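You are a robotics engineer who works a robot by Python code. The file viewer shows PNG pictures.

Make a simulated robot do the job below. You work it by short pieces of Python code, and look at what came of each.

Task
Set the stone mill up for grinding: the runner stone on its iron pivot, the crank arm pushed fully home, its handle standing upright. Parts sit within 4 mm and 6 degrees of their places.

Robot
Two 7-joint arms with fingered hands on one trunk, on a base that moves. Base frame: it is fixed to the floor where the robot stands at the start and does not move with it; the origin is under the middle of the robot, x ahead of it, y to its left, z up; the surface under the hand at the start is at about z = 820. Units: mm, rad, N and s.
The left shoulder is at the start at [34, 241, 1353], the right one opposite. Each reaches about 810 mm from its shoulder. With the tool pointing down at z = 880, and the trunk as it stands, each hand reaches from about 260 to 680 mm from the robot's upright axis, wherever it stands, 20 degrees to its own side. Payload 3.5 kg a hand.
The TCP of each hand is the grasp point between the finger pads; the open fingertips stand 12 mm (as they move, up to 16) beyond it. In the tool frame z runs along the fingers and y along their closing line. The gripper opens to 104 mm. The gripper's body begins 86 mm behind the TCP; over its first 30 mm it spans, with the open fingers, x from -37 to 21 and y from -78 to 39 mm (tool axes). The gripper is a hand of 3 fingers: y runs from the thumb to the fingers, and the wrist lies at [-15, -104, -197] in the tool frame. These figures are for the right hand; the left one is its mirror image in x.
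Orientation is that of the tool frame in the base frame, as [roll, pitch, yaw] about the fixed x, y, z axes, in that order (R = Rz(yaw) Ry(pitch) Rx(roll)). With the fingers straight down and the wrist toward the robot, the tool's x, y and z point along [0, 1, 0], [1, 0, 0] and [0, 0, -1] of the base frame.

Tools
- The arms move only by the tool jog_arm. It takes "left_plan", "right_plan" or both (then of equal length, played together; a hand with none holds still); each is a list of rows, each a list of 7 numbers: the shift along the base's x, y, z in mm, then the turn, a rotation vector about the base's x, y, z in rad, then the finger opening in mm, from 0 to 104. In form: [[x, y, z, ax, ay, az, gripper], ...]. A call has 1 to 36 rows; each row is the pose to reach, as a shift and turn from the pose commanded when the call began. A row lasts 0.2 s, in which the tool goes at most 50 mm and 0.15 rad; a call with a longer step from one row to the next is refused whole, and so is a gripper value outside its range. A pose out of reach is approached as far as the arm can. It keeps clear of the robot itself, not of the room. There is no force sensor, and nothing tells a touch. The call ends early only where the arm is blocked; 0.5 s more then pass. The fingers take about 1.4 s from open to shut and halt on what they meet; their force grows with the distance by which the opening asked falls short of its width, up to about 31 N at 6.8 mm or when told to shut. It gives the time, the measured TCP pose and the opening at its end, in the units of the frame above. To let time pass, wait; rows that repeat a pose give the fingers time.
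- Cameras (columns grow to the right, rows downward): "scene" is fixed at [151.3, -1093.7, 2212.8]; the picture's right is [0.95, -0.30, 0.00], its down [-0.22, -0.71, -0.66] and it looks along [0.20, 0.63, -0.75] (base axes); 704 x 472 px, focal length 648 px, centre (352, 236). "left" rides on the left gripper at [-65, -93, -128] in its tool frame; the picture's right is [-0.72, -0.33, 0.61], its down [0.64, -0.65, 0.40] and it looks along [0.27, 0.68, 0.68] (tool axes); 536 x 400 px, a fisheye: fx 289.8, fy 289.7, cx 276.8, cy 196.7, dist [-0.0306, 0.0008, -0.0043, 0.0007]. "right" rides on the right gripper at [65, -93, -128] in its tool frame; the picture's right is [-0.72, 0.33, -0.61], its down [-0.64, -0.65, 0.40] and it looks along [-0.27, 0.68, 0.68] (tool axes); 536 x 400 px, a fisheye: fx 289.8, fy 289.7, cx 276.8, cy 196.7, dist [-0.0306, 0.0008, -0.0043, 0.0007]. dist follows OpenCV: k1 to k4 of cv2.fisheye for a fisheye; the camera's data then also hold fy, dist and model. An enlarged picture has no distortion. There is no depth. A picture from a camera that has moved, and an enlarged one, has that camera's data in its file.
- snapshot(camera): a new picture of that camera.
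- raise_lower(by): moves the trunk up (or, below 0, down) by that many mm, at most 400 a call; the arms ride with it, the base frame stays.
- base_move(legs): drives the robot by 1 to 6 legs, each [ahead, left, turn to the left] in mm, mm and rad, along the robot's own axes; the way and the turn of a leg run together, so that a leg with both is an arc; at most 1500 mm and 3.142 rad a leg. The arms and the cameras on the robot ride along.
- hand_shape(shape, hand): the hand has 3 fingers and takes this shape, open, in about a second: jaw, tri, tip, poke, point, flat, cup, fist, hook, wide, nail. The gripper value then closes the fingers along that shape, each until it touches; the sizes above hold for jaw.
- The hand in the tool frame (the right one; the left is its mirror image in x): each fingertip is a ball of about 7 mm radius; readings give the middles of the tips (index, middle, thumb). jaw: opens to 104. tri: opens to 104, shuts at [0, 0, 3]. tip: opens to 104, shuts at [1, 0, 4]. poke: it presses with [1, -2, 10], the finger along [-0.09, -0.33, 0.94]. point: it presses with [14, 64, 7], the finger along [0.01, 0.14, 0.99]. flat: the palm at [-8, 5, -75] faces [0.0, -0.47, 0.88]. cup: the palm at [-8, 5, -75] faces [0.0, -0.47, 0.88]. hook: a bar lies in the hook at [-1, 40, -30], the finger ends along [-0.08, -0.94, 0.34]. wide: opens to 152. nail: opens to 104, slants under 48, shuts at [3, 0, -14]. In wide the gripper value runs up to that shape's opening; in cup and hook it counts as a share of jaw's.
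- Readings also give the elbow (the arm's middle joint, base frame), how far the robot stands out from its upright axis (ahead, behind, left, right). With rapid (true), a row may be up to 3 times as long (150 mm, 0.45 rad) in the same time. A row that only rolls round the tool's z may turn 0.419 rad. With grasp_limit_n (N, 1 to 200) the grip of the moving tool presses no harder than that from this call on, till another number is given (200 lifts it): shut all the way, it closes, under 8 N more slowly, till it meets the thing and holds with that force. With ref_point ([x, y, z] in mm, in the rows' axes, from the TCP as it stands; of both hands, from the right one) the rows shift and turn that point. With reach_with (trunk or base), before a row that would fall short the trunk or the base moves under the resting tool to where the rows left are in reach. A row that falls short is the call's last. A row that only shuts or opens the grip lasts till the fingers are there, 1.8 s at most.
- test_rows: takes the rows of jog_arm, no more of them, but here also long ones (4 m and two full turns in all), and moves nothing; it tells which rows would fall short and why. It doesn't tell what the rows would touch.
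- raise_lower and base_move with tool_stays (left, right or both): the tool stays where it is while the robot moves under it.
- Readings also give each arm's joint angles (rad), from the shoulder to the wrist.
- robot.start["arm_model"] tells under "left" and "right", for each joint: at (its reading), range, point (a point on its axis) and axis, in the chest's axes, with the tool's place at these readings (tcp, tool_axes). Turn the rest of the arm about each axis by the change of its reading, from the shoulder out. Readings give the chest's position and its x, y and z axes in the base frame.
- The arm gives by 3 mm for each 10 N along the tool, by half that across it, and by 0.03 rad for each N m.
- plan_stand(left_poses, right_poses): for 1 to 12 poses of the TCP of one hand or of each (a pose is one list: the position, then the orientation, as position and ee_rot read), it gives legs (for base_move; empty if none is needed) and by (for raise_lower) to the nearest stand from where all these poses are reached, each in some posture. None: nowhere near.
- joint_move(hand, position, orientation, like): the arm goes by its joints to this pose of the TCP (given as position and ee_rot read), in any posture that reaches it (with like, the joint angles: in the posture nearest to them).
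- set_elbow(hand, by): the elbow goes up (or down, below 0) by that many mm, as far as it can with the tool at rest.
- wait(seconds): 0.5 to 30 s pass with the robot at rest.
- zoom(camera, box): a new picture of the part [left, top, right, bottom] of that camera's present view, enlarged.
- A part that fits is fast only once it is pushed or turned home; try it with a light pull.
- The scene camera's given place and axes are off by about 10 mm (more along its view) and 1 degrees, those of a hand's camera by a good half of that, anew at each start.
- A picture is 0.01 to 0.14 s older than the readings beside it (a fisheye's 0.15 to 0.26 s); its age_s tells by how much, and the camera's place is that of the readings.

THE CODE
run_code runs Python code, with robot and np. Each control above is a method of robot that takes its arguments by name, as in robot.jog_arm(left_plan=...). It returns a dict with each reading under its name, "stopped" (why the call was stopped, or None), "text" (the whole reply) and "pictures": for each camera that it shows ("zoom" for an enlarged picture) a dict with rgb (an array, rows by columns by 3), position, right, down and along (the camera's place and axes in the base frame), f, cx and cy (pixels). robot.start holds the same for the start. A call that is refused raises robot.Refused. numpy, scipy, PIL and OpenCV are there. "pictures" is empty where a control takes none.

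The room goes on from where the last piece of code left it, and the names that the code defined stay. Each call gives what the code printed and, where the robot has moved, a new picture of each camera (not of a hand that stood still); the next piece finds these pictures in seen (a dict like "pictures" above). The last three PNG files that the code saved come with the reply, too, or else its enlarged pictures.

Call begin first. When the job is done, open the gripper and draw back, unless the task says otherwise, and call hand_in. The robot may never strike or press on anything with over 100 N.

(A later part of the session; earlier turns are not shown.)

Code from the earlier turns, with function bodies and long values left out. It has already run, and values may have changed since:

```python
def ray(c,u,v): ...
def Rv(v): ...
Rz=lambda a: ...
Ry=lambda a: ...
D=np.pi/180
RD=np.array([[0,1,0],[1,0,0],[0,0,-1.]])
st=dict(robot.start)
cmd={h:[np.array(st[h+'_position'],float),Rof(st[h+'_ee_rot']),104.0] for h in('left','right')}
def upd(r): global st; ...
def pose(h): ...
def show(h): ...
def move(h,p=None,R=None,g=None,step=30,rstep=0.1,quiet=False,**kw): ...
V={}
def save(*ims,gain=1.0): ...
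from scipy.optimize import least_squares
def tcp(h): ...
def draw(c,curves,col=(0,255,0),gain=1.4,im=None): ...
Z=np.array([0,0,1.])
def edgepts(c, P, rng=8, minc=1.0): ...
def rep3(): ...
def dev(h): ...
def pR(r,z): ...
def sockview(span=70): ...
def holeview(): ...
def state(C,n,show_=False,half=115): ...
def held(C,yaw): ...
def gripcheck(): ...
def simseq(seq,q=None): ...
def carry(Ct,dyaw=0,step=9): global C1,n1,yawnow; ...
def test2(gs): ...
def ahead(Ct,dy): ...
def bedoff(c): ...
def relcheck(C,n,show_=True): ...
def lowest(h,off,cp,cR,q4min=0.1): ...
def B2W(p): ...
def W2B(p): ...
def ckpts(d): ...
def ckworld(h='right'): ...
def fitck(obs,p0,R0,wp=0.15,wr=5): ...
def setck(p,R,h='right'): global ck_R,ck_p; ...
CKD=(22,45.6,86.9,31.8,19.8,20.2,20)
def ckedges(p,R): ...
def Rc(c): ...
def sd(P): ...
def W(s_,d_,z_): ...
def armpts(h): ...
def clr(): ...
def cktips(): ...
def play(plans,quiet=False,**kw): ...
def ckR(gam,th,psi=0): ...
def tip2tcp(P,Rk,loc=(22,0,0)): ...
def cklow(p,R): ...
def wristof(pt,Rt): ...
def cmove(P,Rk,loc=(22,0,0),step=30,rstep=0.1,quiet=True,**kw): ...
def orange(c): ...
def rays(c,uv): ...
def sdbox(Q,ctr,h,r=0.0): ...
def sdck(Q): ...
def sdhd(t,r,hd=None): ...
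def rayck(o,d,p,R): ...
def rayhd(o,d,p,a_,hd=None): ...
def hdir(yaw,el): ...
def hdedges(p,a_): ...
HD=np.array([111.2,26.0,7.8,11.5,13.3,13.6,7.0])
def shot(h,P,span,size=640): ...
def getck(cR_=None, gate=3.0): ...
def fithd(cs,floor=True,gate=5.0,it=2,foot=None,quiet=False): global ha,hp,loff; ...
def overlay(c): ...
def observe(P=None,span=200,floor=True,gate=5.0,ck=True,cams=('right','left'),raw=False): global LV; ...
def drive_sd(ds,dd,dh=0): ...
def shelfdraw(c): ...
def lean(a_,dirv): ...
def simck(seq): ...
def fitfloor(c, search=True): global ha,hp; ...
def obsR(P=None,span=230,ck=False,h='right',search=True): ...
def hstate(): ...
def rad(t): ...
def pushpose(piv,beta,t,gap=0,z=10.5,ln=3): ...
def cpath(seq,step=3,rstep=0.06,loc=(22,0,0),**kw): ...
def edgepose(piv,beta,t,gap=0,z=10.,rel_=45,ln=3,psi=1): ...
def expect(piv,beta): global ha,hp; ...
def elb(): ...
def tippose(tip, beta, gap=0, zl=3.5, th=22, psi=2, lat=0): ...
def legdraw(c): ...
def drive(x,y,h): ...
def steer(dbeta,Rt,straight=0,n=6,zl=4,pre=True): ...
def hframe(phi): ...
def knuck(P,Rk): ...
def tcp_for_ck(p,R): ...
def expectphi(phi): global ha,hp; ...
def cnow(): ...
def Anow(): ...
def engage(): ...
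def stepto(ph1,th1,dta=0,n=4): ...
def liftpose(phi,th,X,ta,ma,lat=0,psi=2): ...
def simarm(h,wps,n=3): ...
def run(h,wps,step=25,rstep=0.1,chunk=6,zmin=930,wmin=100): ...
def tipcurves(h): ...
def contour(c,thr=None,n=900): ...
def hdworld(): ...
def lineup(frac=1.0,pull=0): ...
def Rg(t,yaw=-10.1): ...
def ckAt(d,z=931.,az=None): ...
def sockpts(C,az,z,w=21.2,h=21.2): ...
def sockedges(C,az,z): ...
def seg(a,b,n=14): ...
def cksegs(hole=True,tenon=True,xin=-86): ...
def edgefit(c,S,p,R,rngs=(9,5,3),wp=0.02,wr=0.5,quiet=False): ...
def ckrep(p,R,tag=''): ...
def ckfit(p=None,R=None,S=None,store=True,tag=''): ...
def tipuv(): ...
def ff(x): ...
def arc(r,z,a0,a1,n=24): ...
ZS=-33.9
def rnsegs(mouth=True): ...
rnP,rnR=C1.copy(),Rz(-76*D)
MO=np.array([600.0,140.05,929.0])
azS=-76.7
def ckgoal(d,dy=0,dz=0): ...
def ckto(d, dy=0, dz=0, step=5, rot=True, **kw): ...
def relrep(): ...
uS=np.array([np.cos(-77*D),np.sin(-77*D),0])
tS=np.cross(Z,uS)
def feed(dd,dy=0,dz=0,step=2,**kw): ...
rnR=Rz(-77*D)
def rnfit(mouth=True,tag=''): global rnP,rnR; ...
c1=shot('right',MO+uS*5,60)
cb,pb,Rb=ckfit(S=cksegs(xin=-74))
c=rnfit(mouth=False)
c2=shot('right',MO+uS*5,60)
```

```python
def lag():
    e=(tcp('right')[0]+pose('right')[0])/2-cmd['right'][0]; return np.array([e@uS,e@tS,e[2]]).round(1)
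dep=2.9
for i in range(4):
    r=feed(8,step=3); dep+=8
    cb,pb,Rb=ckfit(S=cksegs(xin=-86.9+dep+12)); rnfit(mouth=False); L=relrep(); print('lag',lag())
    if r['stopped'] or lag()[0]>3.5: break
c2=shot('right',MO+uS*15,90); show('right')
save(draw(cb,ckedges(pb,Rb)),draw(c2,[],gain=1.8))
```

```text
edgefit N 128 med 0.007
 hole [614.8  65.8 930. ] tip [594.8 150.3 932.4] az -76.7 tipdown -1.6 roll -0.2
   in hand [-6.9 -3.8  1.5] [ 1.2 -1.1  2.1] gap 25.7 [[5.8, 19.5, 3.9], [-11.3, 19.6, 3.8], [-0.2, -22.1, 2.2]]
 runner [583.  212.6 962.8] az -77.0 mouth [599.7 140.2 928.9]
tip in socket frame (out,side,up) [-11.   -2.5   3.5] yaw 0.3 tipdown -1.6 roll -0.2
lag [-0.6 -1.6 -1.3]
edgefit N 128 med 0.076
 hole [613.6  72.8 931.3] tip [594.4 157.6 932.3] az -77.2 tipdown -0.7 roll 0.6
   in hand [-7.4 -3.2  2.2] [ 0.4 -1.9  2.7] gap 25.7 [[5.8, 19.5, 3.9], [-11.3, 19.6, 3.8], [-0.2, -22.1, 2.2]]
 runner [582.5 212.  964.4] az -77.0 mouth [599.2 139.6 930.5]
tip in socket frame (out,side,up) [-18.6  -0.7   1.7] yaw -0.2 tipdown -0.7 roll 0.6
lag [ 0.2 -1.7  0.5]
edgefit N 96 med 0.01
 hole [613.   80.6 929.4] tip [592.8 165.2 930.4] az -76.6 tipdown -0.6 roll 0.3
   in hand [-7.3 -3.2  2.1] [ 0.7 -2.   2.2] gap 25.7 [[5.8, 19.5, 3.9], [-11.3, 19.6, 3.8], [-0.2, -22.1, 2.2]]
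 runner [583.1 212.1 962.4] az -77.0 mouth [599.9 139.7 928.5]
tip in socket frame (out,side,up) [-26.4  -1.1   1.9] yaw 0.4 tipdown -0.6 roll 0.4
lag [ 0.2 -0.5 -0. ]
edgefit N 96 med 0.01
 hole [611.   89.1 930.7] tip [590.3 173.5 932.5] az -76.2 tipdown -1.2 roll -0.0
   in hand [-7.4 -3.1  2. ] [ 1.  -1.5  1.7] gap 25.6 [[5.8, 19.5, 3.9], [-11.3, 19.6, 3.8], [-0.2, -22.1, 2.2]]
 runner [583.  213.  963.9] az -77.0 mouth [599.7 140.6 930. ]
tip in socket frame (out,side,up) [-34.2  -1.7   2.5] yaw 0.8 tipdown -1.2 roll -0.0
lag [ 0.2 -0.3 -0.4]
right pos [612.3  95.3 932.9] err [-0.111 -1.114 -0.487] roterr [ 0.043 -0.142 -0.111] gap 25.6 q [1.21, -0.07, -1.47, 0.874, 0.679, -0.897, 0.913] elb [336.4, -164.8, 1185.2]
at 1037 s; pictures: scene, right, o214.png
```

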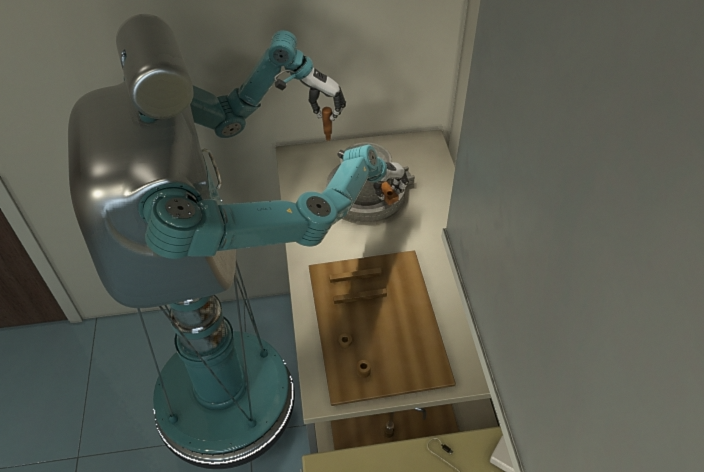

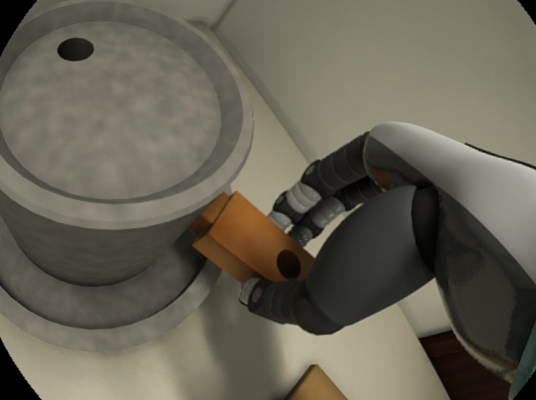

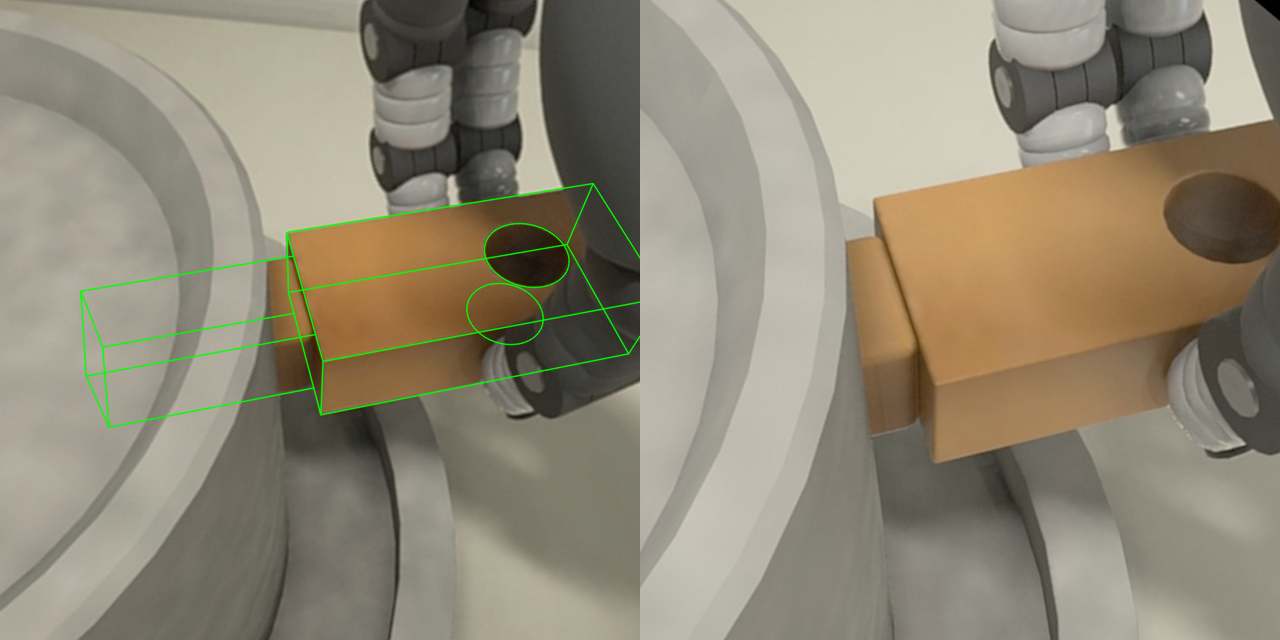

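```python
def cksegs2():
    S=cksegs(tenon=False); return [S[0][3:],S[1][3:],S[2][3:],S[6]]
ims=[]
for i in range(5):
    r=feed(3,step=1.5)
    cb,pb,Rb=ckfit(S=cksegs2()); rnfit(mouth=False); L=relrep(); print('lag',lag())
    ims.append(shot('right',MO+uS*15,90,size=420))
    if r['stopped'] or lag()[0]>4.5: break
show('right')
save(*ims[-3:],gain=1.8)
```

```text
edgefit N 69 med 0.002
 hole [610.5  91.  930.2] tip [590.1 175.5 932.3] az -76.4 tipdown -1.3 roll -0.1
   in hand [-7.6 -3.   2.3] [ 1.1 -1.3  1.8] gap 25.5 [[5.8, 19.5, 3.9], [-11.3, 19.6, 3.8], [-0.2, -22.1, 2.2]]
 runner [583.3 211.5 963.4] az -77.0 mouth [600.  139.1 929.5]
tip in socket frame (out,side,up) [-37.7  -1.5   2.7] yaw 0.6 tipdown -1.3 roll -0.1
lag [ 0.  -0.6  0.1]
edgefit N 69 med 0.005
 hole [609.   92.3 930.4] tip [588.3 176.7 932.5] az -76.2 tipdown -1.4 roll -0.0
   in hand [-7.7 -3.   2.3] [ 1.1 -1.3  1.6] gap 25.6 [[5.8, 19.5, 3.9], [-11.3, 19.6, 3.8], [-0.2, -22.1, 2.2]]
 runner [582.4 210.6 963.4] az -77.0 mouth [599.1 138.2 929.5]
tip in socket frame (out,side,up) [-40.   -1.9   3. ] yaw 0.8 tipdown -1.4 roll -0.0
lag [ 1.  -1.  -0.1]
edgefit N 69 med 0.007
 hole [609.6  93.5 931.6] tip [589.1 177.9 933.3] az -76.3 tipdown -1.1 roll -0.1
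   in hand [-8.3 -3.   2.3] [ 1.1 -1.4  1.5] gap 25.5 [[5.8, 19.5, 3.9], [-11.3, 19.6, 3.8], [-0.2, -22.1, 2.2]]
 runner [583.3 211.4 964.4] az -77.0 mouth [600.  139.  930.5]
tip in socket frame (out,side,up) [-40.4  -1.9   2.7] yaw 0.7 tipdown -1.1 roll -0.1
lag [ 2.7 -1.   0.4]
edgefit N 69 med 0.007
 hole [609.7  94.9 930. ] tip [588.7 179.2 932.1] az -76.0 tipdown -1.4 roll -0.1
   in hand [-9.2 -2.9  2.4] [ 1.  -0.9  1.1] gap 25.6 [[4.9, 19.4, 4.3], [-11.3, 19.6, 3.8], [-0.9, -22.0, 3.5]]
 runner [582.9 212.8 963.1] az -77.0 mouth [599.6 140.4 929.2]
tip in socket frame (out,side,up) [-40.3  -1.9   2.9] yaw 1.0 tipdown -1.4 roll -0.1
lag [ 4.4  0.  -0.2]
edgefit N 66 med 0.007
 hole [609.7  93.3 930.4] tip [589.5 177.8 932.2] az -76.5 tipdown -1.2 roll -0.0
   in hand [-10.2  -3.2   2. ] [ 1.1 -1.   1.6] gap 25.6 [[4.9, 19.4, 4.3], [-11.3, 19.6, 3.8], [-1.3, -22.0, 2.9]]
 runner [583.5 211.1 963.4] az -77.0 mouth [600.2 138.7 929.5]
tip in socket frame (out,side,up) [-40.6  -1.7   2.8] yaw 0.5 tipdown -1.2 roll -0.0
lag [ 7.2 -1.2 -0. ]
right pos [608.8 103.6 933.8] err [-0.236 -7.429  0.413] roterr [-0.399 -0.264 -0.455] gap 25.6 q [1.21, -0.108, -1.468, 0.838, 0.663, -0.906, 0.918] elb [335.9, -153.0, 1188.6]
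at 1044 s; pictures: scene, right, o215.png
```

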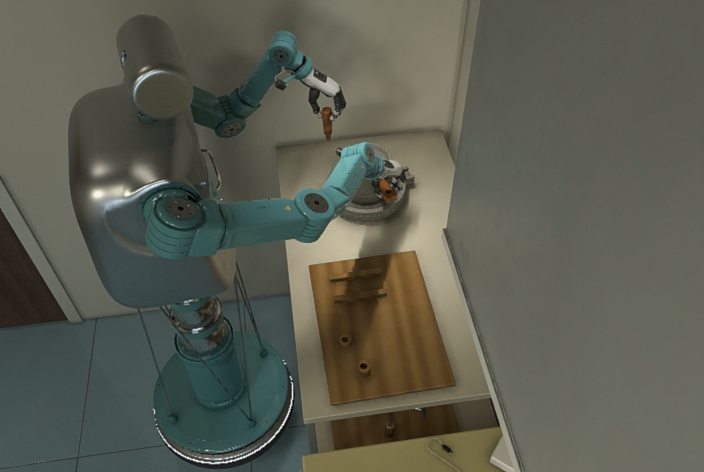

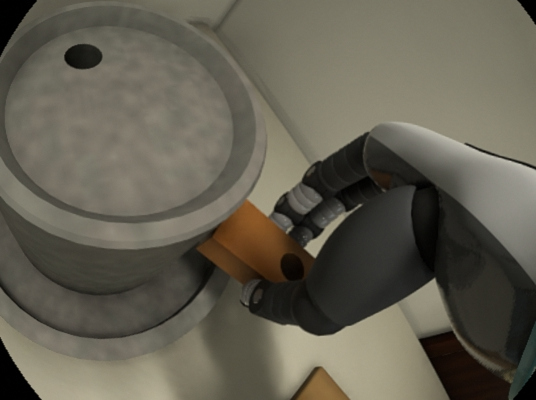

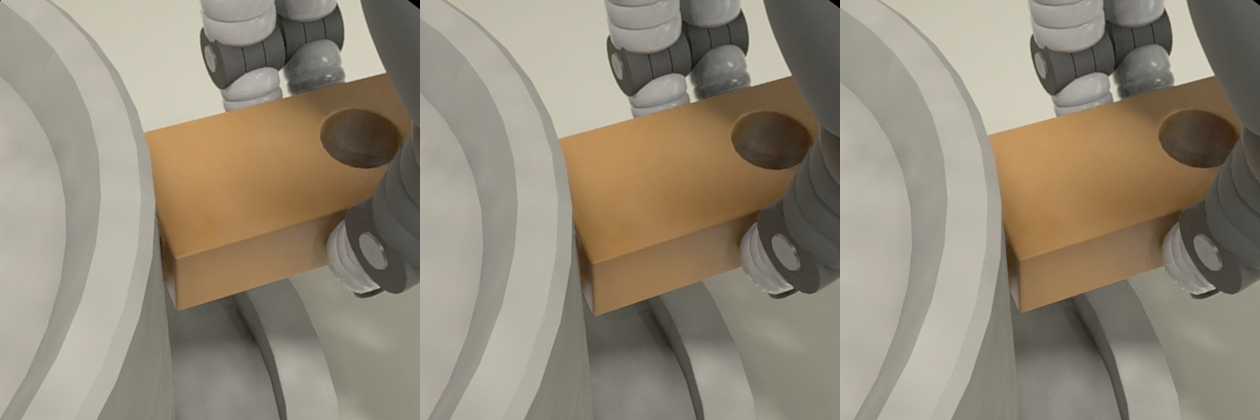

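```python
ims=[]
for dd in (-5,-4,-2,-2):
    r=feed(dd,step=2)
    cb,pb,Rb=ckfit(S=cksegs2()); rnfit(mouth=False); L=relrep(); print('lag',lag())
    ims.append(shot('right',MO+uS*15,90,size=420))
save(*ims[-3:],gain=1.8)
```

```text
edgefit N 66 med 0.005
 hole [609.2  93.2 930.1] tip [588.6 177.6 932.2] az -76.2 tipdown -1.4 roll -0.1
   in hand [-9.1 -3.2  2.3] [ 1.1 -1.   1.7] gap 25.6 [[5.3, 19.1, 4.2], [-11.3, 19.6, 3.8], [0.2, -21.8, 2.4]]
 runner [582.8 211.1 963.1] az -77.0 mouth [599.5 138.7 929.2]
tip in socket frame (out,side,up) [-40.4  -1.9   3.1] yaw 0.8 tipdown -1.4 roll -0.1
lag [ 2.9 -0.5 -0.1]
edgefit N 68 med 0.006
 hole [608.9  93.8 930.3] tip [590.2 178.7 931.9] az -77.6 tipdown -1.0 roll 0.0
   in hand [-7.9 -3.4  2.3] [ 1.  -1.6  3.1] gap 25.5 [[5.3, 19.1, 4.2], [-11.3, 19.6, 3.8], [0.6, -22.6, 2.9]]
 runner [583.5 212.  963.3] az -77.0 mouth [600.2 139.6 929.4]
tip in socket frame (out,side,up) [-40.4  -0.9   2.5] yaw -0.6 tipdown -1.0 roll 0.0
lag [-0.1 -1.6  0.1]
edgefit N 69 med 0.004
 hole [609.1  91.8 930.4] tip [590.4 176.7 932. ] az -77.6 tipdown -1.1 roll -0.0
   in hand [-7.7 -3.6  2. ] [ 1.  -1.6  3.2] gap 25.6 [[5.3, 19.1, 4.2], [-11.3, 19.6, 3.8], [2.1, -23.0, 2.6]]
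 runner [583.1 211.9 963.4] az -77.0 mouth [599.8 139.5 929.5]
tip in socket frame (out,side,up) [-38.4  -0.9   2.4] yaw -0.6 tipdown -1.0 roll -0.0
lag [ 0.2 -0.7 -0.4]
edgefit N 69 med 0.007
 hole [610.1  87.  930.8] tip [590.1 171.7 932.6] az -76.7 tipdown -1.2 roll 0.1
   in hand [-8.5 -3.2  2.5] [ 0.8 -1.4  2.2] gap 25.6 [[5.3, 19.1, 4.2], [-11.3, 19.6, 3.8], [-0.4, -21.9, 2.6]]
 runner [582.3 210.4 964.2] az -77.0 mouth [599.  138.1 930.3]
tip in socket frame (out,side,up) [-34.8  -1.1   2.3] yaw 0.3 tipdown -1.2 roll 0.1
lag [ 1.6 -1.2 -0.3]
at 1051 s; pictures: scene, right, o216.png
```

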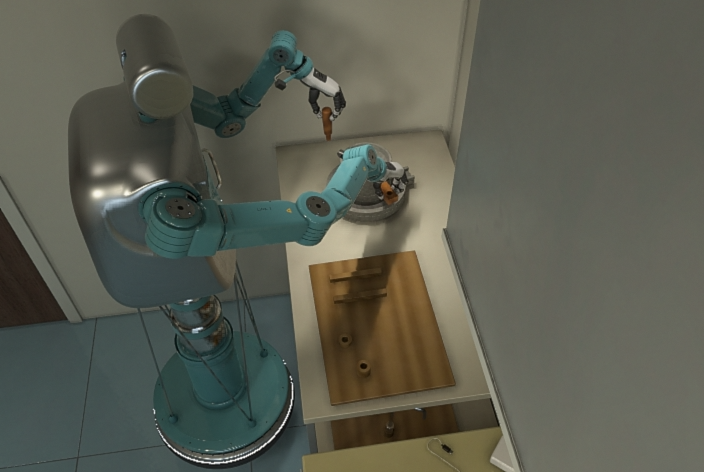

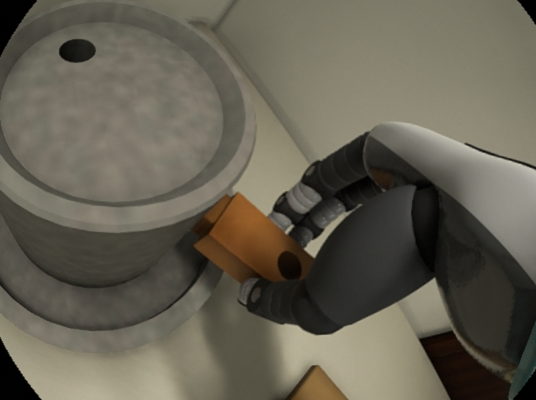

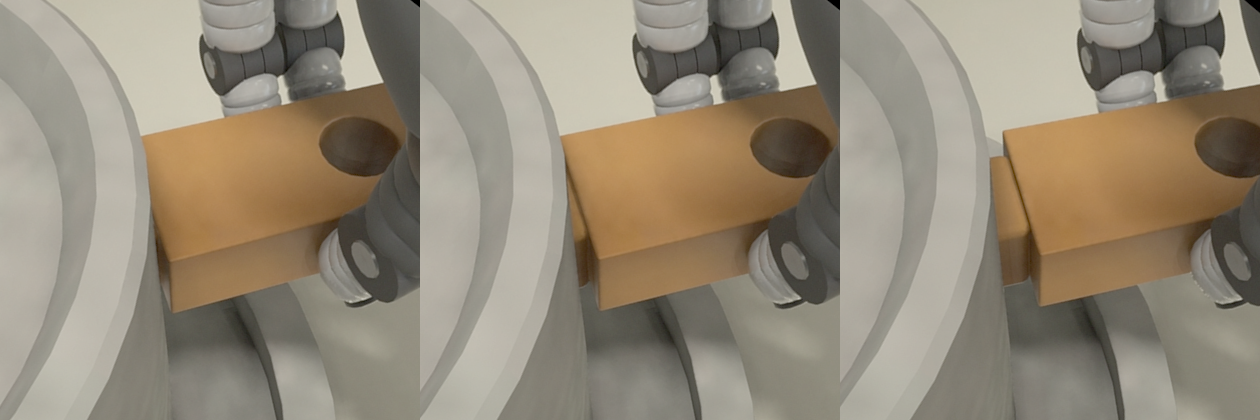

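```python
feed(7,step=2); rnfit(mouth=False); ckfit(S=cksegs2()); relrep(); print('lag',lag())
ims=[]
for dd in (5,3,3):
    r=feed(dd,step=2,grasp_limit_n=24)
    cb,pb,Rb=ckfit(S=cksegs2()); rnfit(mouth=False); L=relrep(); print('lag',lag())
    ims.append(shot('right',MO+uS*15,90,size=420))
    if r['stopped']: break
save(*ims[-3:],gain=1.8)
```

```text
runner [583.5 211.  962.8] az -77.0 mouth [600.3 138.7 928.9]
edgefit N 69 med 0.005
 hole [610.   93.  929.9] tip [589.2 177.4 931.8] az -76.1 tipdown -1.3 roll -0.1
   in hand [-9.1 -3.   2.1] [ 1.  -1.2  1.5] gap 25.6 [[5.3, 19.1, 4.2], [-11.3, 19.6, 3.8], [-0.4, -21.9, 2.6]]
tip in socket frame (out,side,up) [-40.3  -2.1   2.9] yaw 0.9 tipdown -1.3 roll -0.1
lag [ 2.6 -0.3 -0.2]
edgefit N 68 med 0.007
 hole [610.6  93.9 930.1] tip [589.4 178.3 932. ] az -75.9 tipdown -1.3 roll -0.1
   in hand [-10.1  -2.9   1.8] [ 1.1 -1.1  1.2] gap 24.1 [[4.9, 18.8, 4.1], [-11.3, 19.6, 3.8], [-1.0, -22.3, 3.0]]
 runner [583.8 211.7 963. ] az -77.0 mouth [600.5 139.3 929.1]
tip in socket frame (out,side,up) [-40.5  -2.    2.9] yaw 1.1 tipdown -1.3 roll -0.1
lag [ 6.3 -0.1 -0.6]
edgefit N 65 med 0.006
 hole [609.   94.1 931.3] tip [587.9 178.5 933.5] az -76.0 tipdown -1.4 roll -0.1
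   in hand [-10.5  -3.2   1.6] [ 1.1 -0.7  1.1] gap 24.0 [[3.5, 18.7, 4.2], [-11.3, 19.6, 3.8], [-1.4, -22.0, 2.3]]
 runner [582.3 211.8 964.1] az -77.0 mouth [599.  139.4 930.2]
tip in socket frame (out,side,up) [-40.6  -2.    3.2] yaw 1.0 tipdown -1.4 roll -0.1
lag [ 7.9 -0.7 -0.7]
edgefit N 65 med 0.002
 hole [610.2  96.5 930.4] tip [588.7 180.7 932.3] az -75.7 tipdown -1.3 roll -0.1
   in hand [-10.8  -3.2   1.6] [ 1.  -0.8  0.9] gap 23.6 [[3.5, 18.7, 4.2], [-11.3, 19.6, 3.8], [-1.8, -21.9, 2.7]]
 runner [582.7 213.9 963.2] az -77.0 mouth [599.4 141.5 929.3]
tip in socket frame (out,side,up) [-40.6  -1.6   3.1] yaw 1.3 tipdown -1.3 roll -0.1
lag [ 8.6  1.  -0.4]
at 1057 s; pictures: scene, right, o217.png
```

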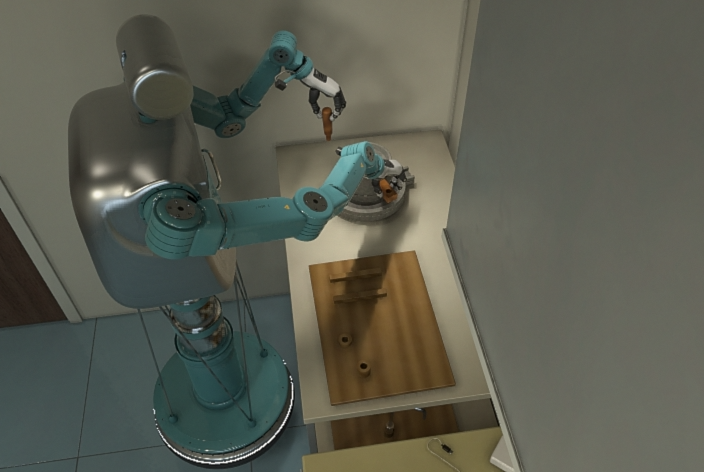

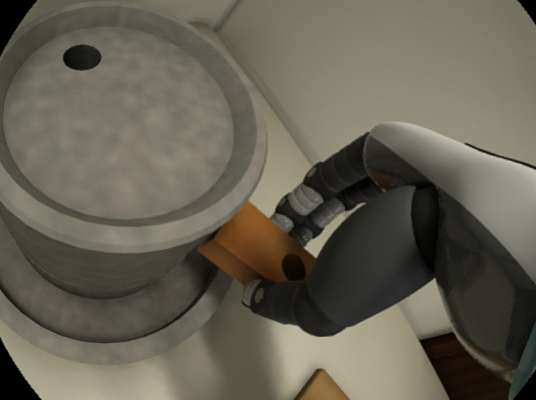

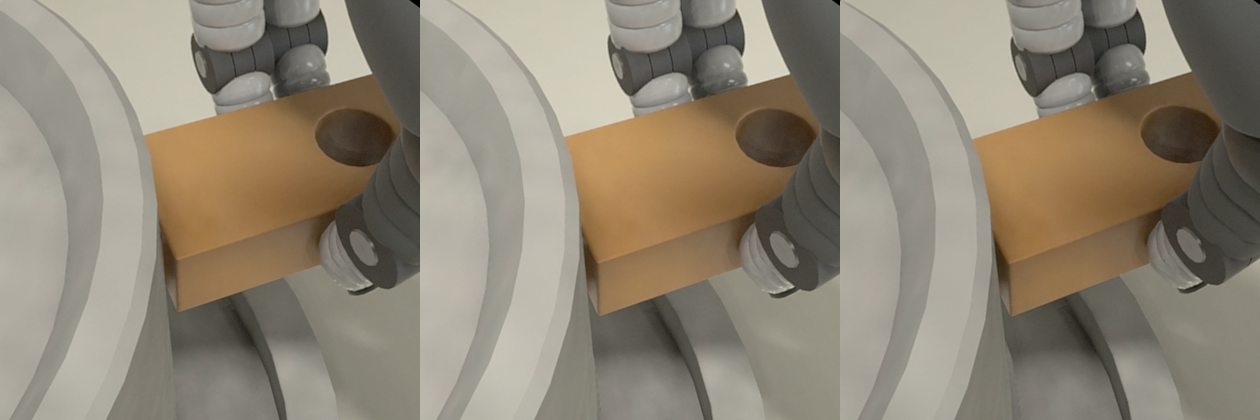

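```python
feed(-8,step=2,grasp_limit_n=16); ckfit(S=cksegs2()); rnfit(mouth=False); relrep(); print('lag',lag())
pK,RK=ckworld()
move('right',g=36,quiet=True); upd(robot.wait(seconds=0.5)); move('right',g=56,quiet=True); upd(robot.wait(seconds=0.6))
run('right',[(cmd['right'][0]+uS*8+Z*10,None),(cmd['right'][0]+uS*50+Z*45,None)],step=10,zmin=980); upd(robot.wait(seconds=0.8)); show('right')
cb,pK,RK=ckfit(pK,RK,S=cksegs(tenon=False),store=False); c=rnfit(mouth=False)
def homerep(p,R):
    L=rnR.T@(p-rnP); print('hole centre in runner frame',L.round(1),'radial',np.hypot(*L[:2]).round(1),'shoulder at r',(np.hypot(*L[:2])-45.6).round(1))
homerep(pK,RK)
c2=shot('right',MO+uS*5,60)
save(draw(cb,ckedges(pK,RK)),draw(c2,[],gain=1.8))
```

```text
edgefit N 66 med 0.003
 hole [608.7  95.2 930.7] tip [588.8 179.9 933. ] az -76.8 tipdown -1.5 roll 0.0
   in hand [-9.  -3.4  1.9] [ 1.  -1.   2.3] gap 24.6 [[6.3, 18.8, 4.5], [-11.3, 19.6, 3.8], [1.2, -21.7, 3.9]]
 runner [582.7 213.1 963.7] az -77.0 mouth [599.4 140.7 929.8]
tip in socket frame (out,side,up) [-40.6  -1.5   3.2] yaw 0.2 tipdown -1.5 roll 0.0
lag [ 3.2 -1.1 -0.4]
right pos [619.9  58.  978.4] err [-1.059 -1.388  0.013] roterr [ 0.028 -0.087 -0.166] gap 54.6 q [1.279, 0.084, -1.438, 1.084, 0.742, -0.993, 0.895] elb [346.6, -206.6, 1199.9]
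edgefit N 96 med 0.002
 hole [608.8  96.1 931.1] tip [588.7 180.7 932.9] az -76.7 tipdown -1.1 roll -0.1
   in hand [-9.  -3.4  1.9] [ 1.  -1.   2.3] gap 54.6 [[6.3, 35.5, 4.0], [-10.8, 34.6, 3.9], [-0.9, -35.9, 3.1]]
 runner [582.5 214.7 963.3] az -77.0 mouth [599.2 142.3 929.4]
hole centre in runner frame [121.4  -1.1 -32.2] radial 121.4 shoulder at r 75.8
at 1066 s; pictures: scene, right, o218.png
```

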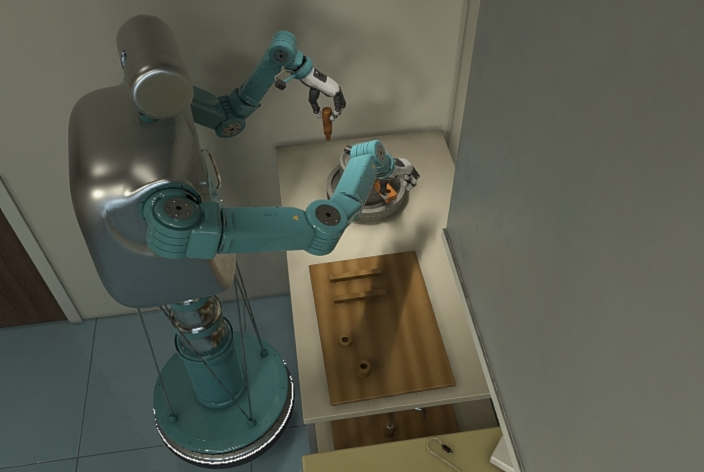

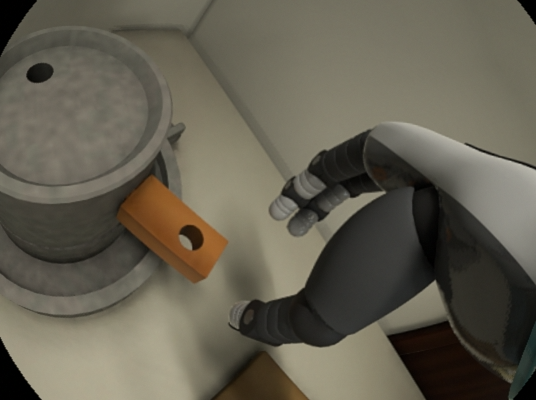

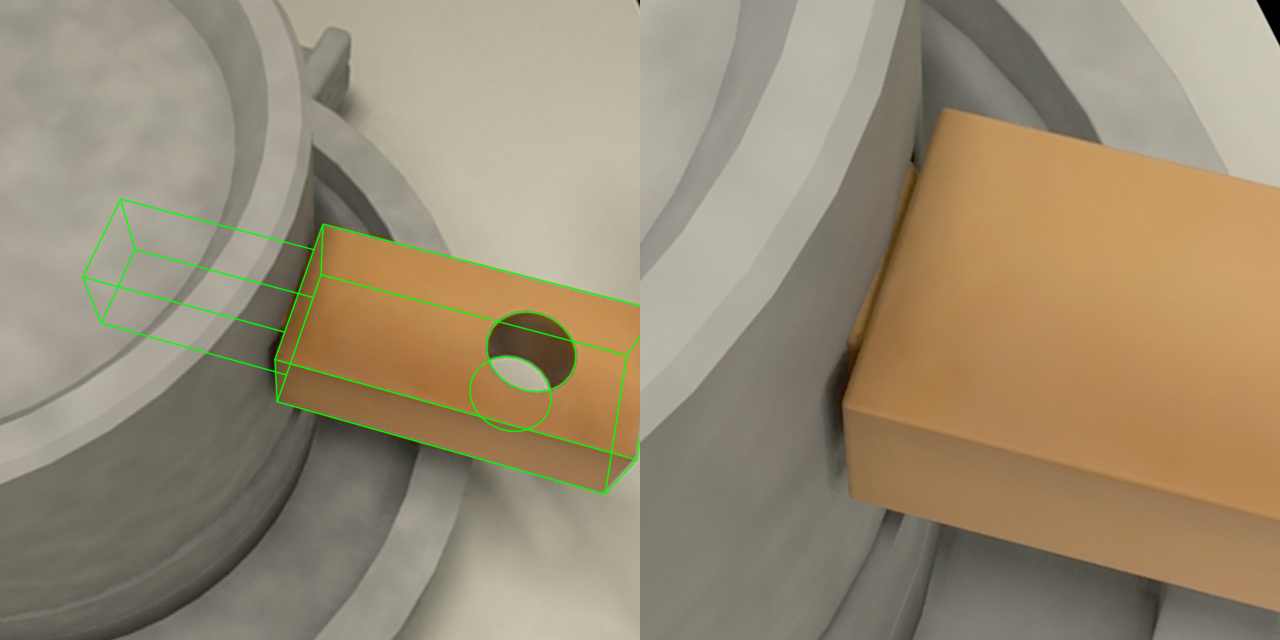

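```python
Rview=Rz(45*D)@Ry(-25*D)@RD
wr_=[(np.array([625,-10,990.]),Rg(0,25)),(np.array([630,-55,955.]),Rview)]
print(simarm('right',wr_))
ok=run('right',wr_,step=20,chunk=4,zmin=980); show('right')
wl=[(np.array([530,220,1100.]),Rz(-30*D)@RD),(np.array([609,96,1095.]),Rz(-50*D)@RD),(np.array([609,96,1060.]),Rz(-50*D)@RD)]
print(simarm('left',wl))
if ok: ok=run('left',wl,step=20,chunk=3,wmin=120)
upd(robot.wait(seconds=0.8)); show('left')
hp,ha=hdworld(); print(hp,ha)
H0=pK+RK[:,2]*9.9
c=shot('right',H0+Z*50,190); c2=shot('left',H0+Z*25,120); V['a']=c;V['b']=c2
save(draw(c,ckedges(pK,RK)+hdedges(hp,ha)),draw(c2,ckedges(pK,RK)+hdedges(hp,ha)))
```

```text
right tcp [625. -10. 990.] e 0 elb [ 344. -269. 1214.] wr [ 537.  -68. 1187.] cam [ 513.   10. 1118.] wall 781 q [ 1.31  0.28 -1.42  1.2   0.92 -0.94  0.59]
   right tcp [630. -55. 955.] e 0 elb [ 296. -347. 1169.] wr [ 515. -192. 1090.] cam [ 486. -107. 1032.] wall 866 q [ 1.1   0.55 -1.4   1.26  1.42 -0.25 -0.27]
True
right pos [629.  -57.1 954.7] err [-1.  -2.1 -0.3] roterr [ 0.173  0.232 -0.24 ] gap 54.8 q [1.237, 0.562, -1.667, 1.264, 1.489, -0.105, -0.162] elb [310.1, -349.5, 1198.7]
   left tcp [ 530.  220. 1100.] e 0 elb [ 264.  350. 1096.] wr [ 447.  285. 1297.] cam [ 417.  210. 1228.] wall 186 q [ 0.73  0.29 -0.18  1.9   0.62 -1.82 -0.07]
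   left tcp [ 609.   96. 1095.] e 0 elb [ 325.  273. 1156.] wr [ 553.  186. 1292.] cam [ 499.  125. 1223.] wall 251 q [ 1.02  0.05 -0.36  1.29  0.67 -1.58 -0.38]
   left tcp [ 609.   96. 1060.] e 0 elb [ 315.  274. 1140.] wr [ 553.  186. 1257.] cam [ 499.  125. 1188.] wall 252 q [ 0.96  0.05 -0.37  1.27  0.65 -1.51 -0.41]
True
left pos [ 608.4   94.2 1060. ] err [-0.6 -1.8  0. ] roterr [ 0.152 -0.322  0.279] gap 20.1 q [1.019, 0.176, -0.579, 1.286, 0.826, -1.41, -0.29] elb [320.4, 307.0, 1152.4]
[609.803  94.947 966.34 ] [-0.005 -0.004  1.   ]
at 1075 s; pictures: scene, right, left, o219.png
```

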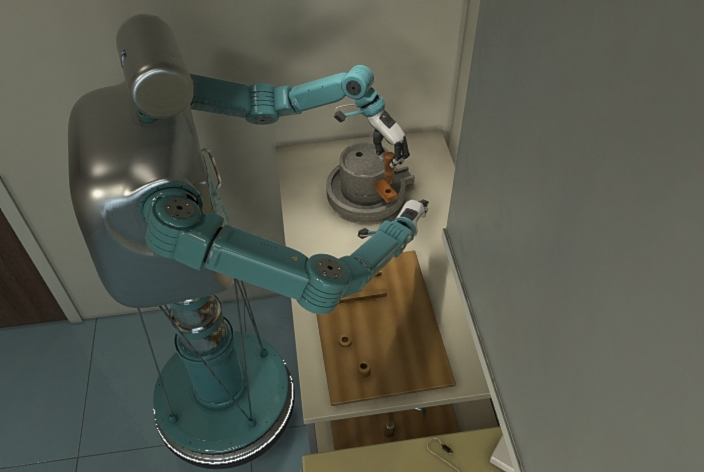

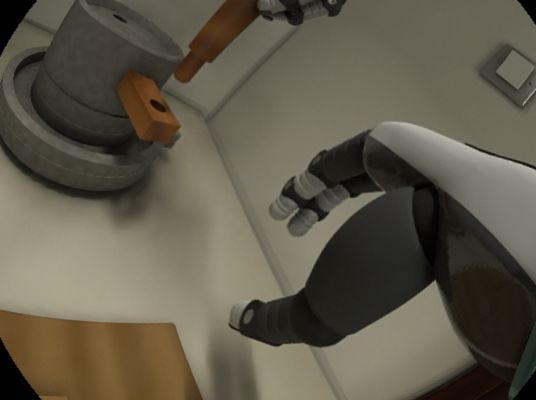

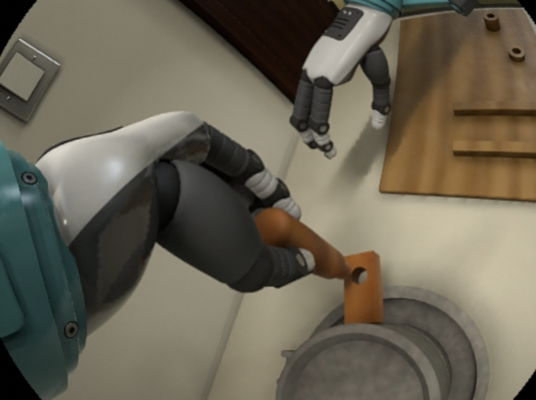

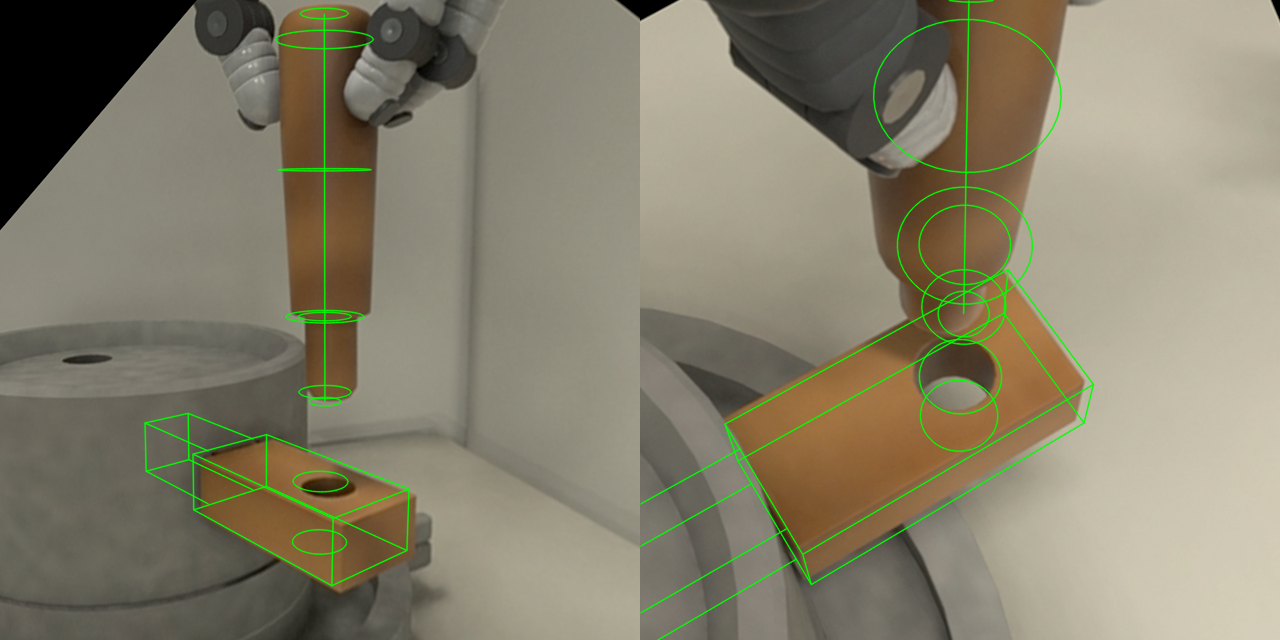

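```python
print(HD)
e_,s_,t_,w_,T_,_,_=CKD
ring=np.array([[8.4*np.cos(a),8.4*np.sin(a),T_/2] for a in np.linspace(0,2*np.pi,36)])
SR=[ring,seg((-40,-w_/2,T_/2),(19,-w_/2,T_/2),16),seg((-40,-w_/2,-T_/2),(19,-w_/2,-T_/2),16),seg((22,-13,T_/2),(22,13,T_/2),10),seg((22,-13,-T_/2),(22,13,-T_/2),10),seg((22,w_/2,-7),(22,w_/2,7),8),seg((22,-w_/2,-7),(22,-w_/2,7),8)]
SL=[ring,seg((-40,-w_/2,T_/2),(19,-w_/2,T_/2),16),seg((-40,-w_/2,-T_/2),(19,-w_/2,-T_/2),16),seg((22,-13,T_/2),(22,5,T_/2),10),seg((-40,w_/2,T_/2),(-14,w_/2,T_/2),10)]
KP={'right':(pK+np.array([2.0,-1.2,-1.6]),RK),'left':(pK+np.array([0.4,1.0,0]),RK)}
def ckin(h,c,S,wr=60):
    p,R=KP[h]
    p,R=edgefit(c,S,p,R,rngs=(12,8),wp=0.3,wr=200,quiet=True); p,R=edgefit(c,S,p,R,rngs=(6,4),wp=0.15,wr=wr,quiet=True)
    KP[h]=(p,R); return p,R
def hdrad(t):
    L_,lp,rp,r0,r1,r2,fl=HD
    return np.where(t<lp,rp,np.interp(t,[lp,(lp+L_)/2,L_-fl],[r0,r1,r2]))
def hdfit(views,hp,ha,tmax={'right':72,'left':50},tmin={'right':5,'left':4}):
    for rng in (22,12,6,4):
        dat=[]
        for h,c,off in views:
            o=np.array(c['position'])+off; c2=dict(c,position=o); ds=[]
            for ts in (np.linspace(tmin[h],23 if h=='right' else 12,12),np.linspace(29,tmax[h],24)):
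                if ts[0]>ts[-1]-2: continue
                P=hp+ha*ts[:,None]; s=np.cross(ha,o-hp); s/=np.linalg.norm(s)
                for sg in (1,-1):
                    for uv in edgepts(c2,P+sg*hdrad(ts)[:,None]*s,rng):
                        if uv is not None: ds.append(ray(c2,*uv)[1])
            dat.append((o,np.array(ds)))
        def f(x):
            a=np.array([x[2],x[3],1]); a/=np.linalg.norm(a); p=hp+np.array([x[0],x[1],0])
            return np.r_[np.concatenate([rayhd(o,d,p,a) for o,d in dat]),x[:2]*0.02]
        so=least_squares(f,[0,0,ha[0]/ha[2],ha[1]/ha[2]],loss='cauchy',f_scale=0.04*rng,x_scale=[1,1,.02,.02],max_nfev=20)
        hp=hp+np.array([so.x[0],so.x[1],0]); ha=np.array([so.x[2],so.x[3],1]); ha/=np.linalg.norm(ha)
    print('hd N',[len(d) for _,d in dat],'med',np.median(np.abs(so.fun)).round(2))
    return hp,ha
def meas(hp,ha,sr=None,sl=None,**kw):
    H=KP['right'][0]+KP['right'][1][:,2]*9.9
    a=shot('right',H+Z*35,150); b=shot('left',H+Z*15,100)
    pr,Rr=ckin('right',a,sr or SR); pl,Rl=ckin('left',b,sl or SL)
    H=pr+Rr[:,2]*9.9; off=H-(pl+Rl[:,2]*9.9)
    hp,ha=hdfit([('right',a,np.zeros(3)),('left',b,off)],hp,ha,**kw)
    ckrep(pr,Rr,'R'); ckrep(pl,Rl,'L')
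    at=hp+ha*(H[2]-hp[2])/ha[2]
    print('hole',H.round(1),'axis',Rr[:,2].round(3),'| handle tip',hp.round(1),'axis',ha.round(3),'| tip-hole',(hp-H).round(1),'axis at hole level',(at-H).round(1))
    save(draw(a,ckedges(pr,Rr)+hdedges(hp,ha)),draw(dict(b,position=b['position']+off),ckedges(pl+off,Rl)+hdedges(hp,ha)))
    return hp,ha,H,Rr[:,2]
hp,ha,Hh,Ha=meas(hp+np.array([2.5,0.5,0]),ha)
```

```text
[111.2  26.    7.8  11.5  13.3  13.6   7. ]
hd N [72, 64] med 0.14
R hole [611.3  95.6 928.6] tip [590.9 180.1 930.5] az -76.5 tipdown -1.2 roll 0.2
L hole [610.8  96.7 929. ] tip [590.8 181.4 931. ] az -76.7 tipdown -1.3 roll -0.0
hole [611.3  95.4 938.5] axis [ 0.003 -0.021  1.   ] | handle tip [613.6  97.2 966.3] axis [-0.039 -0.037  0.999] | tip-hole [ 2.3  1.8 27.8] axis at hole level [3.4 2.8 0. ]
at 1075 s; pictures: o220.png
```

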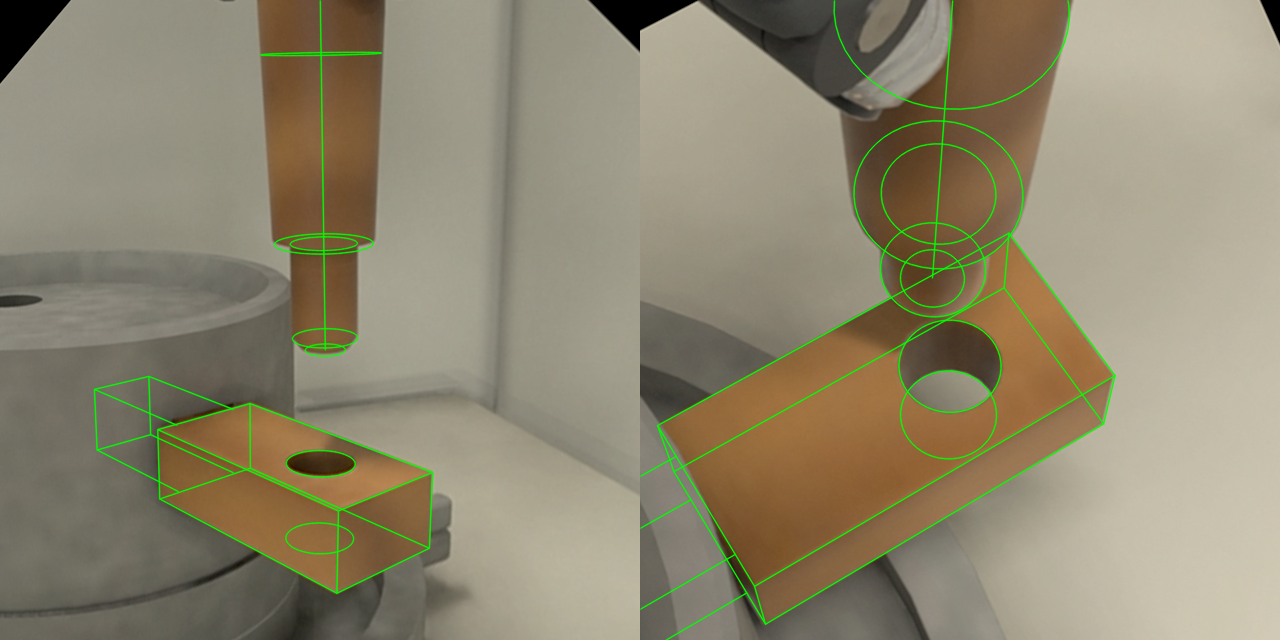

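```python
def hdto(hgt,step=4,rot=True):
    global hp,ha
    pt,Rt=tcp('left'); tgt=Hh+Ha*hgt
    dR=np.eye(3)
    if rot:
        ax=np.cross(ha,Ha); dR=Rv(ax)
    pn=cmd['left'][0]+(tgt+dR@(pt-hp))-pt
    r=move('left',pn,dR@cmd['left'][1],step=step,rstep=0.03,quiet=True); upd(robot.wait(seconds=0.9))
    hp=tgt; ha=dR@ha; return r
hdto(7)
hp,ha,Hh,Ha=meas(hp,ha,sl=[SL[0][16:34]]+SL[1:4]); show('left')
```

```text
hd N [72, 63] med 0.13
R hole [611.2  95.5 928.7] tip [590.9 180.1 930.7] az -76.5 tipdown -1.3 roll 0.3
L hole [610.3  95.8 928.4] tip [590.2 180.4 930.5] az -76.7 tipdown -1.4 roll -0.0
hole [611.2  95.3 938.6] axis [ 0.001 -0.023  1.   ] | handle tip [610.9  95.9 945.5] axis [ 0.009 -0.02   1.   ] | tip-hole [-0.3  0.6  7. ] axis at hole level [-0.3  0.7  0. ]
left pos [ 610.1   95.4 1039.2] err [-0.443 -0.121 -0.133] roterr [0.133 0.041 0.319] gap 20.1 q [1.016, 0.159, -0.574, 1.197, 0.848, -1.386, -0.326] elb [322.5, 300.6, 1153.0]
at 1077 s; pictures: scene, left, o221.png
```

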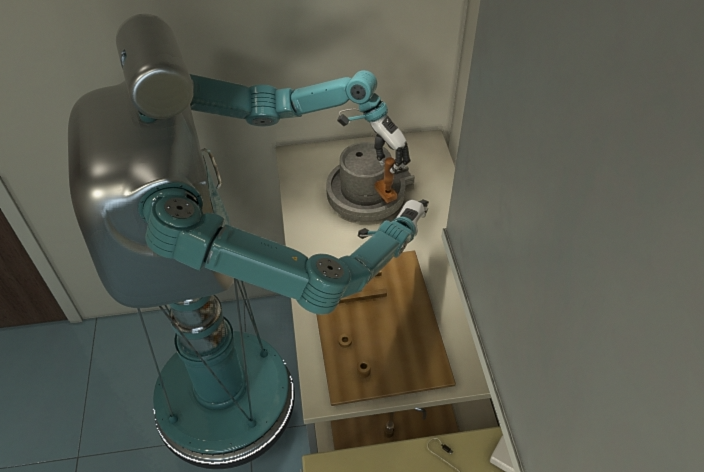

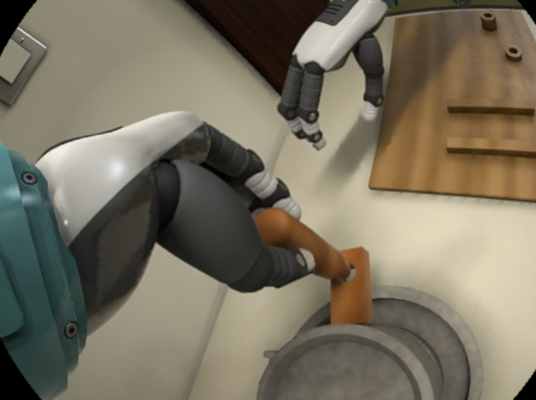

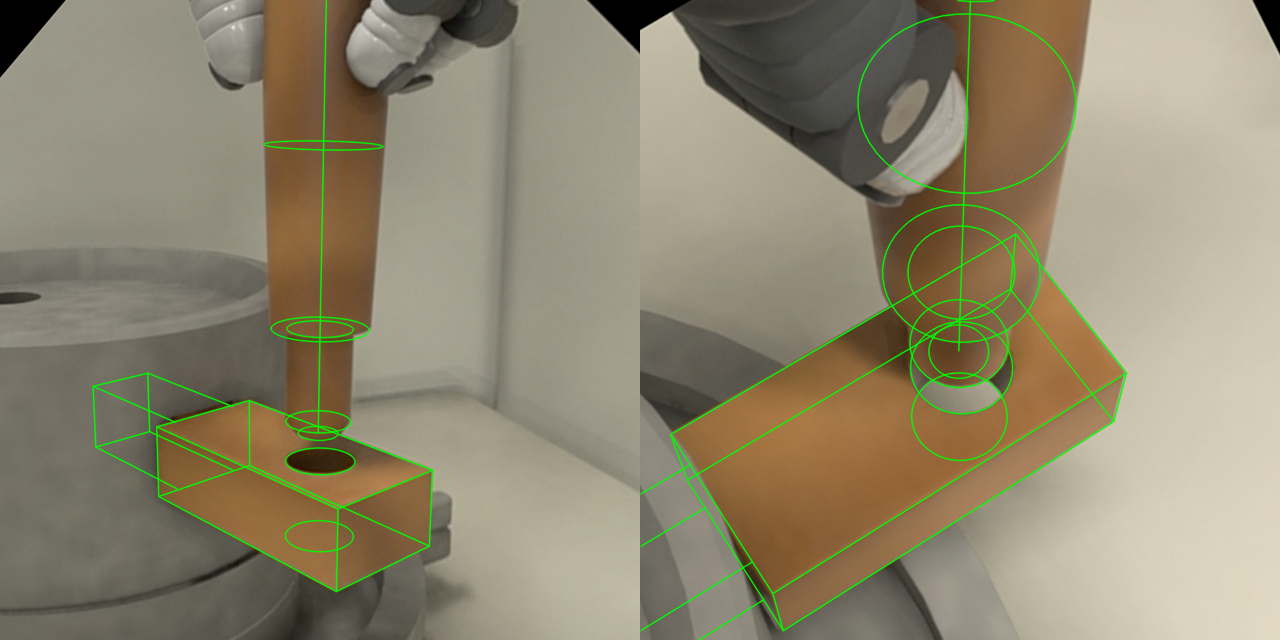

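```python
def llag():
    return ((tcp('left')[0]+pose('left')[0])/2-cmd['left'][0]).round(1)
move('left',cmd['left'][0]+np.array([0.3,-0.6,0]),quiet=True); upd(robot.wait(seconds=0.5)); print(llag())
l0=llag(); ims=[]; went=0
for dd in (6,5,7,7):
    r=move('left',cmd['left'][0]-Ha*dd,step=2,quiet=True); upd(robot.wait(seconds=0.8)); went+=dd
    print(went,llag(),st['left_finger_gap']); ims.append(shot('right',Hh+Z*20,110,size=420))
    if r['stopped'] or llag()[2]-l0[2]>2.2: break
save(*ims[-3:],gain=1.6)
```

```text
[-0.6 -0.1  0. ]
6 [-0.7 -0.1 -0.2] 20.1
11 [-1.3 -0.9  0.6] 20.1
18 [-0.8  0.1 -0.3] 20.6
25 [-1.2 -0.9  0.6] 20.6
at 1086 s; pictures: scene, left, o222.png
```

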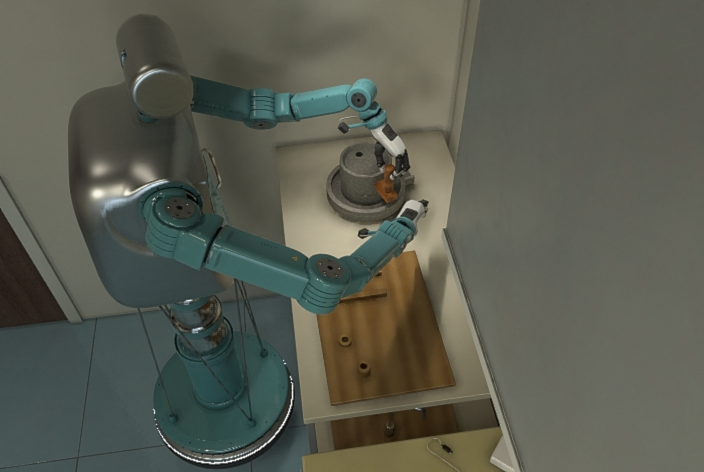

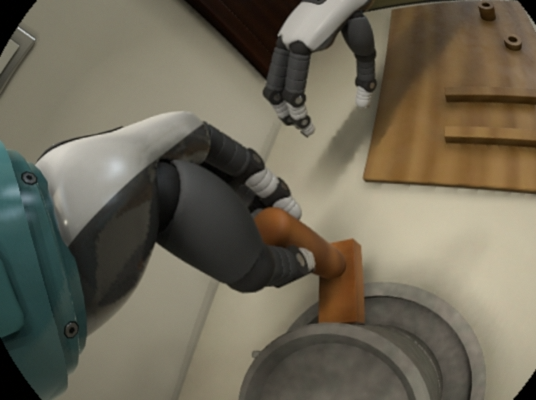

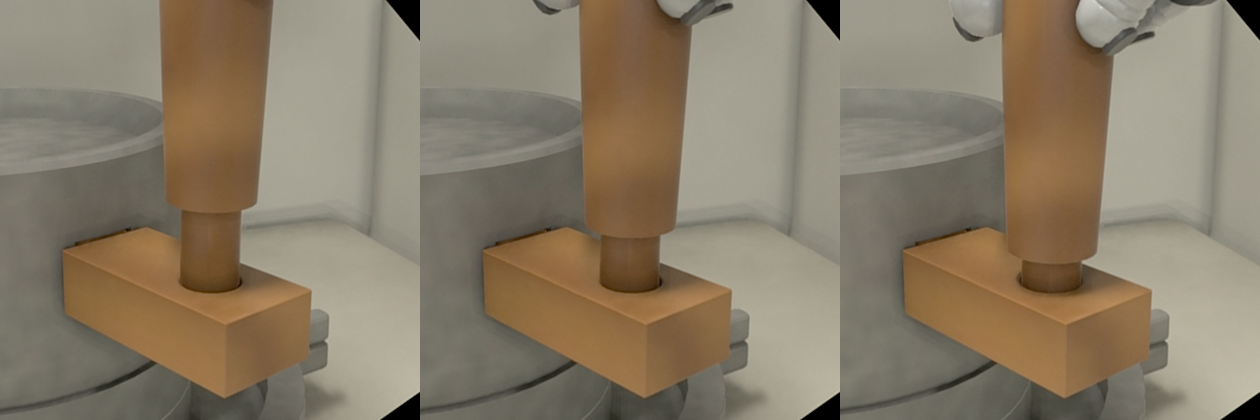

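```python
ims=[]
for dd in (5,3,2,1.5):
    r=move('left',cmd['left'][0]-Ha*dd,step=2,quiet=True); upd(robot.wait(seconds=0.8)); went+=dd
    print(went,llag(),st['left_finger_gap']); ims.append(shot('right',Hh+Z*5,90,size=420))
    if r['stopped'] or llag()[2]>2.2: break
save(*ims[-3:],gain=1.6)
```

```text
30 [-0.4 -0.2  0.1] 20.6
33 [-0.6 -0.2  1.4] 20.2
35 [-1.4 -0.2  1.7] 19.3
36.5 [-0.9 -1.4  2.9] 20.1
at 1092 s; pictures: scene, left, o223.png
```

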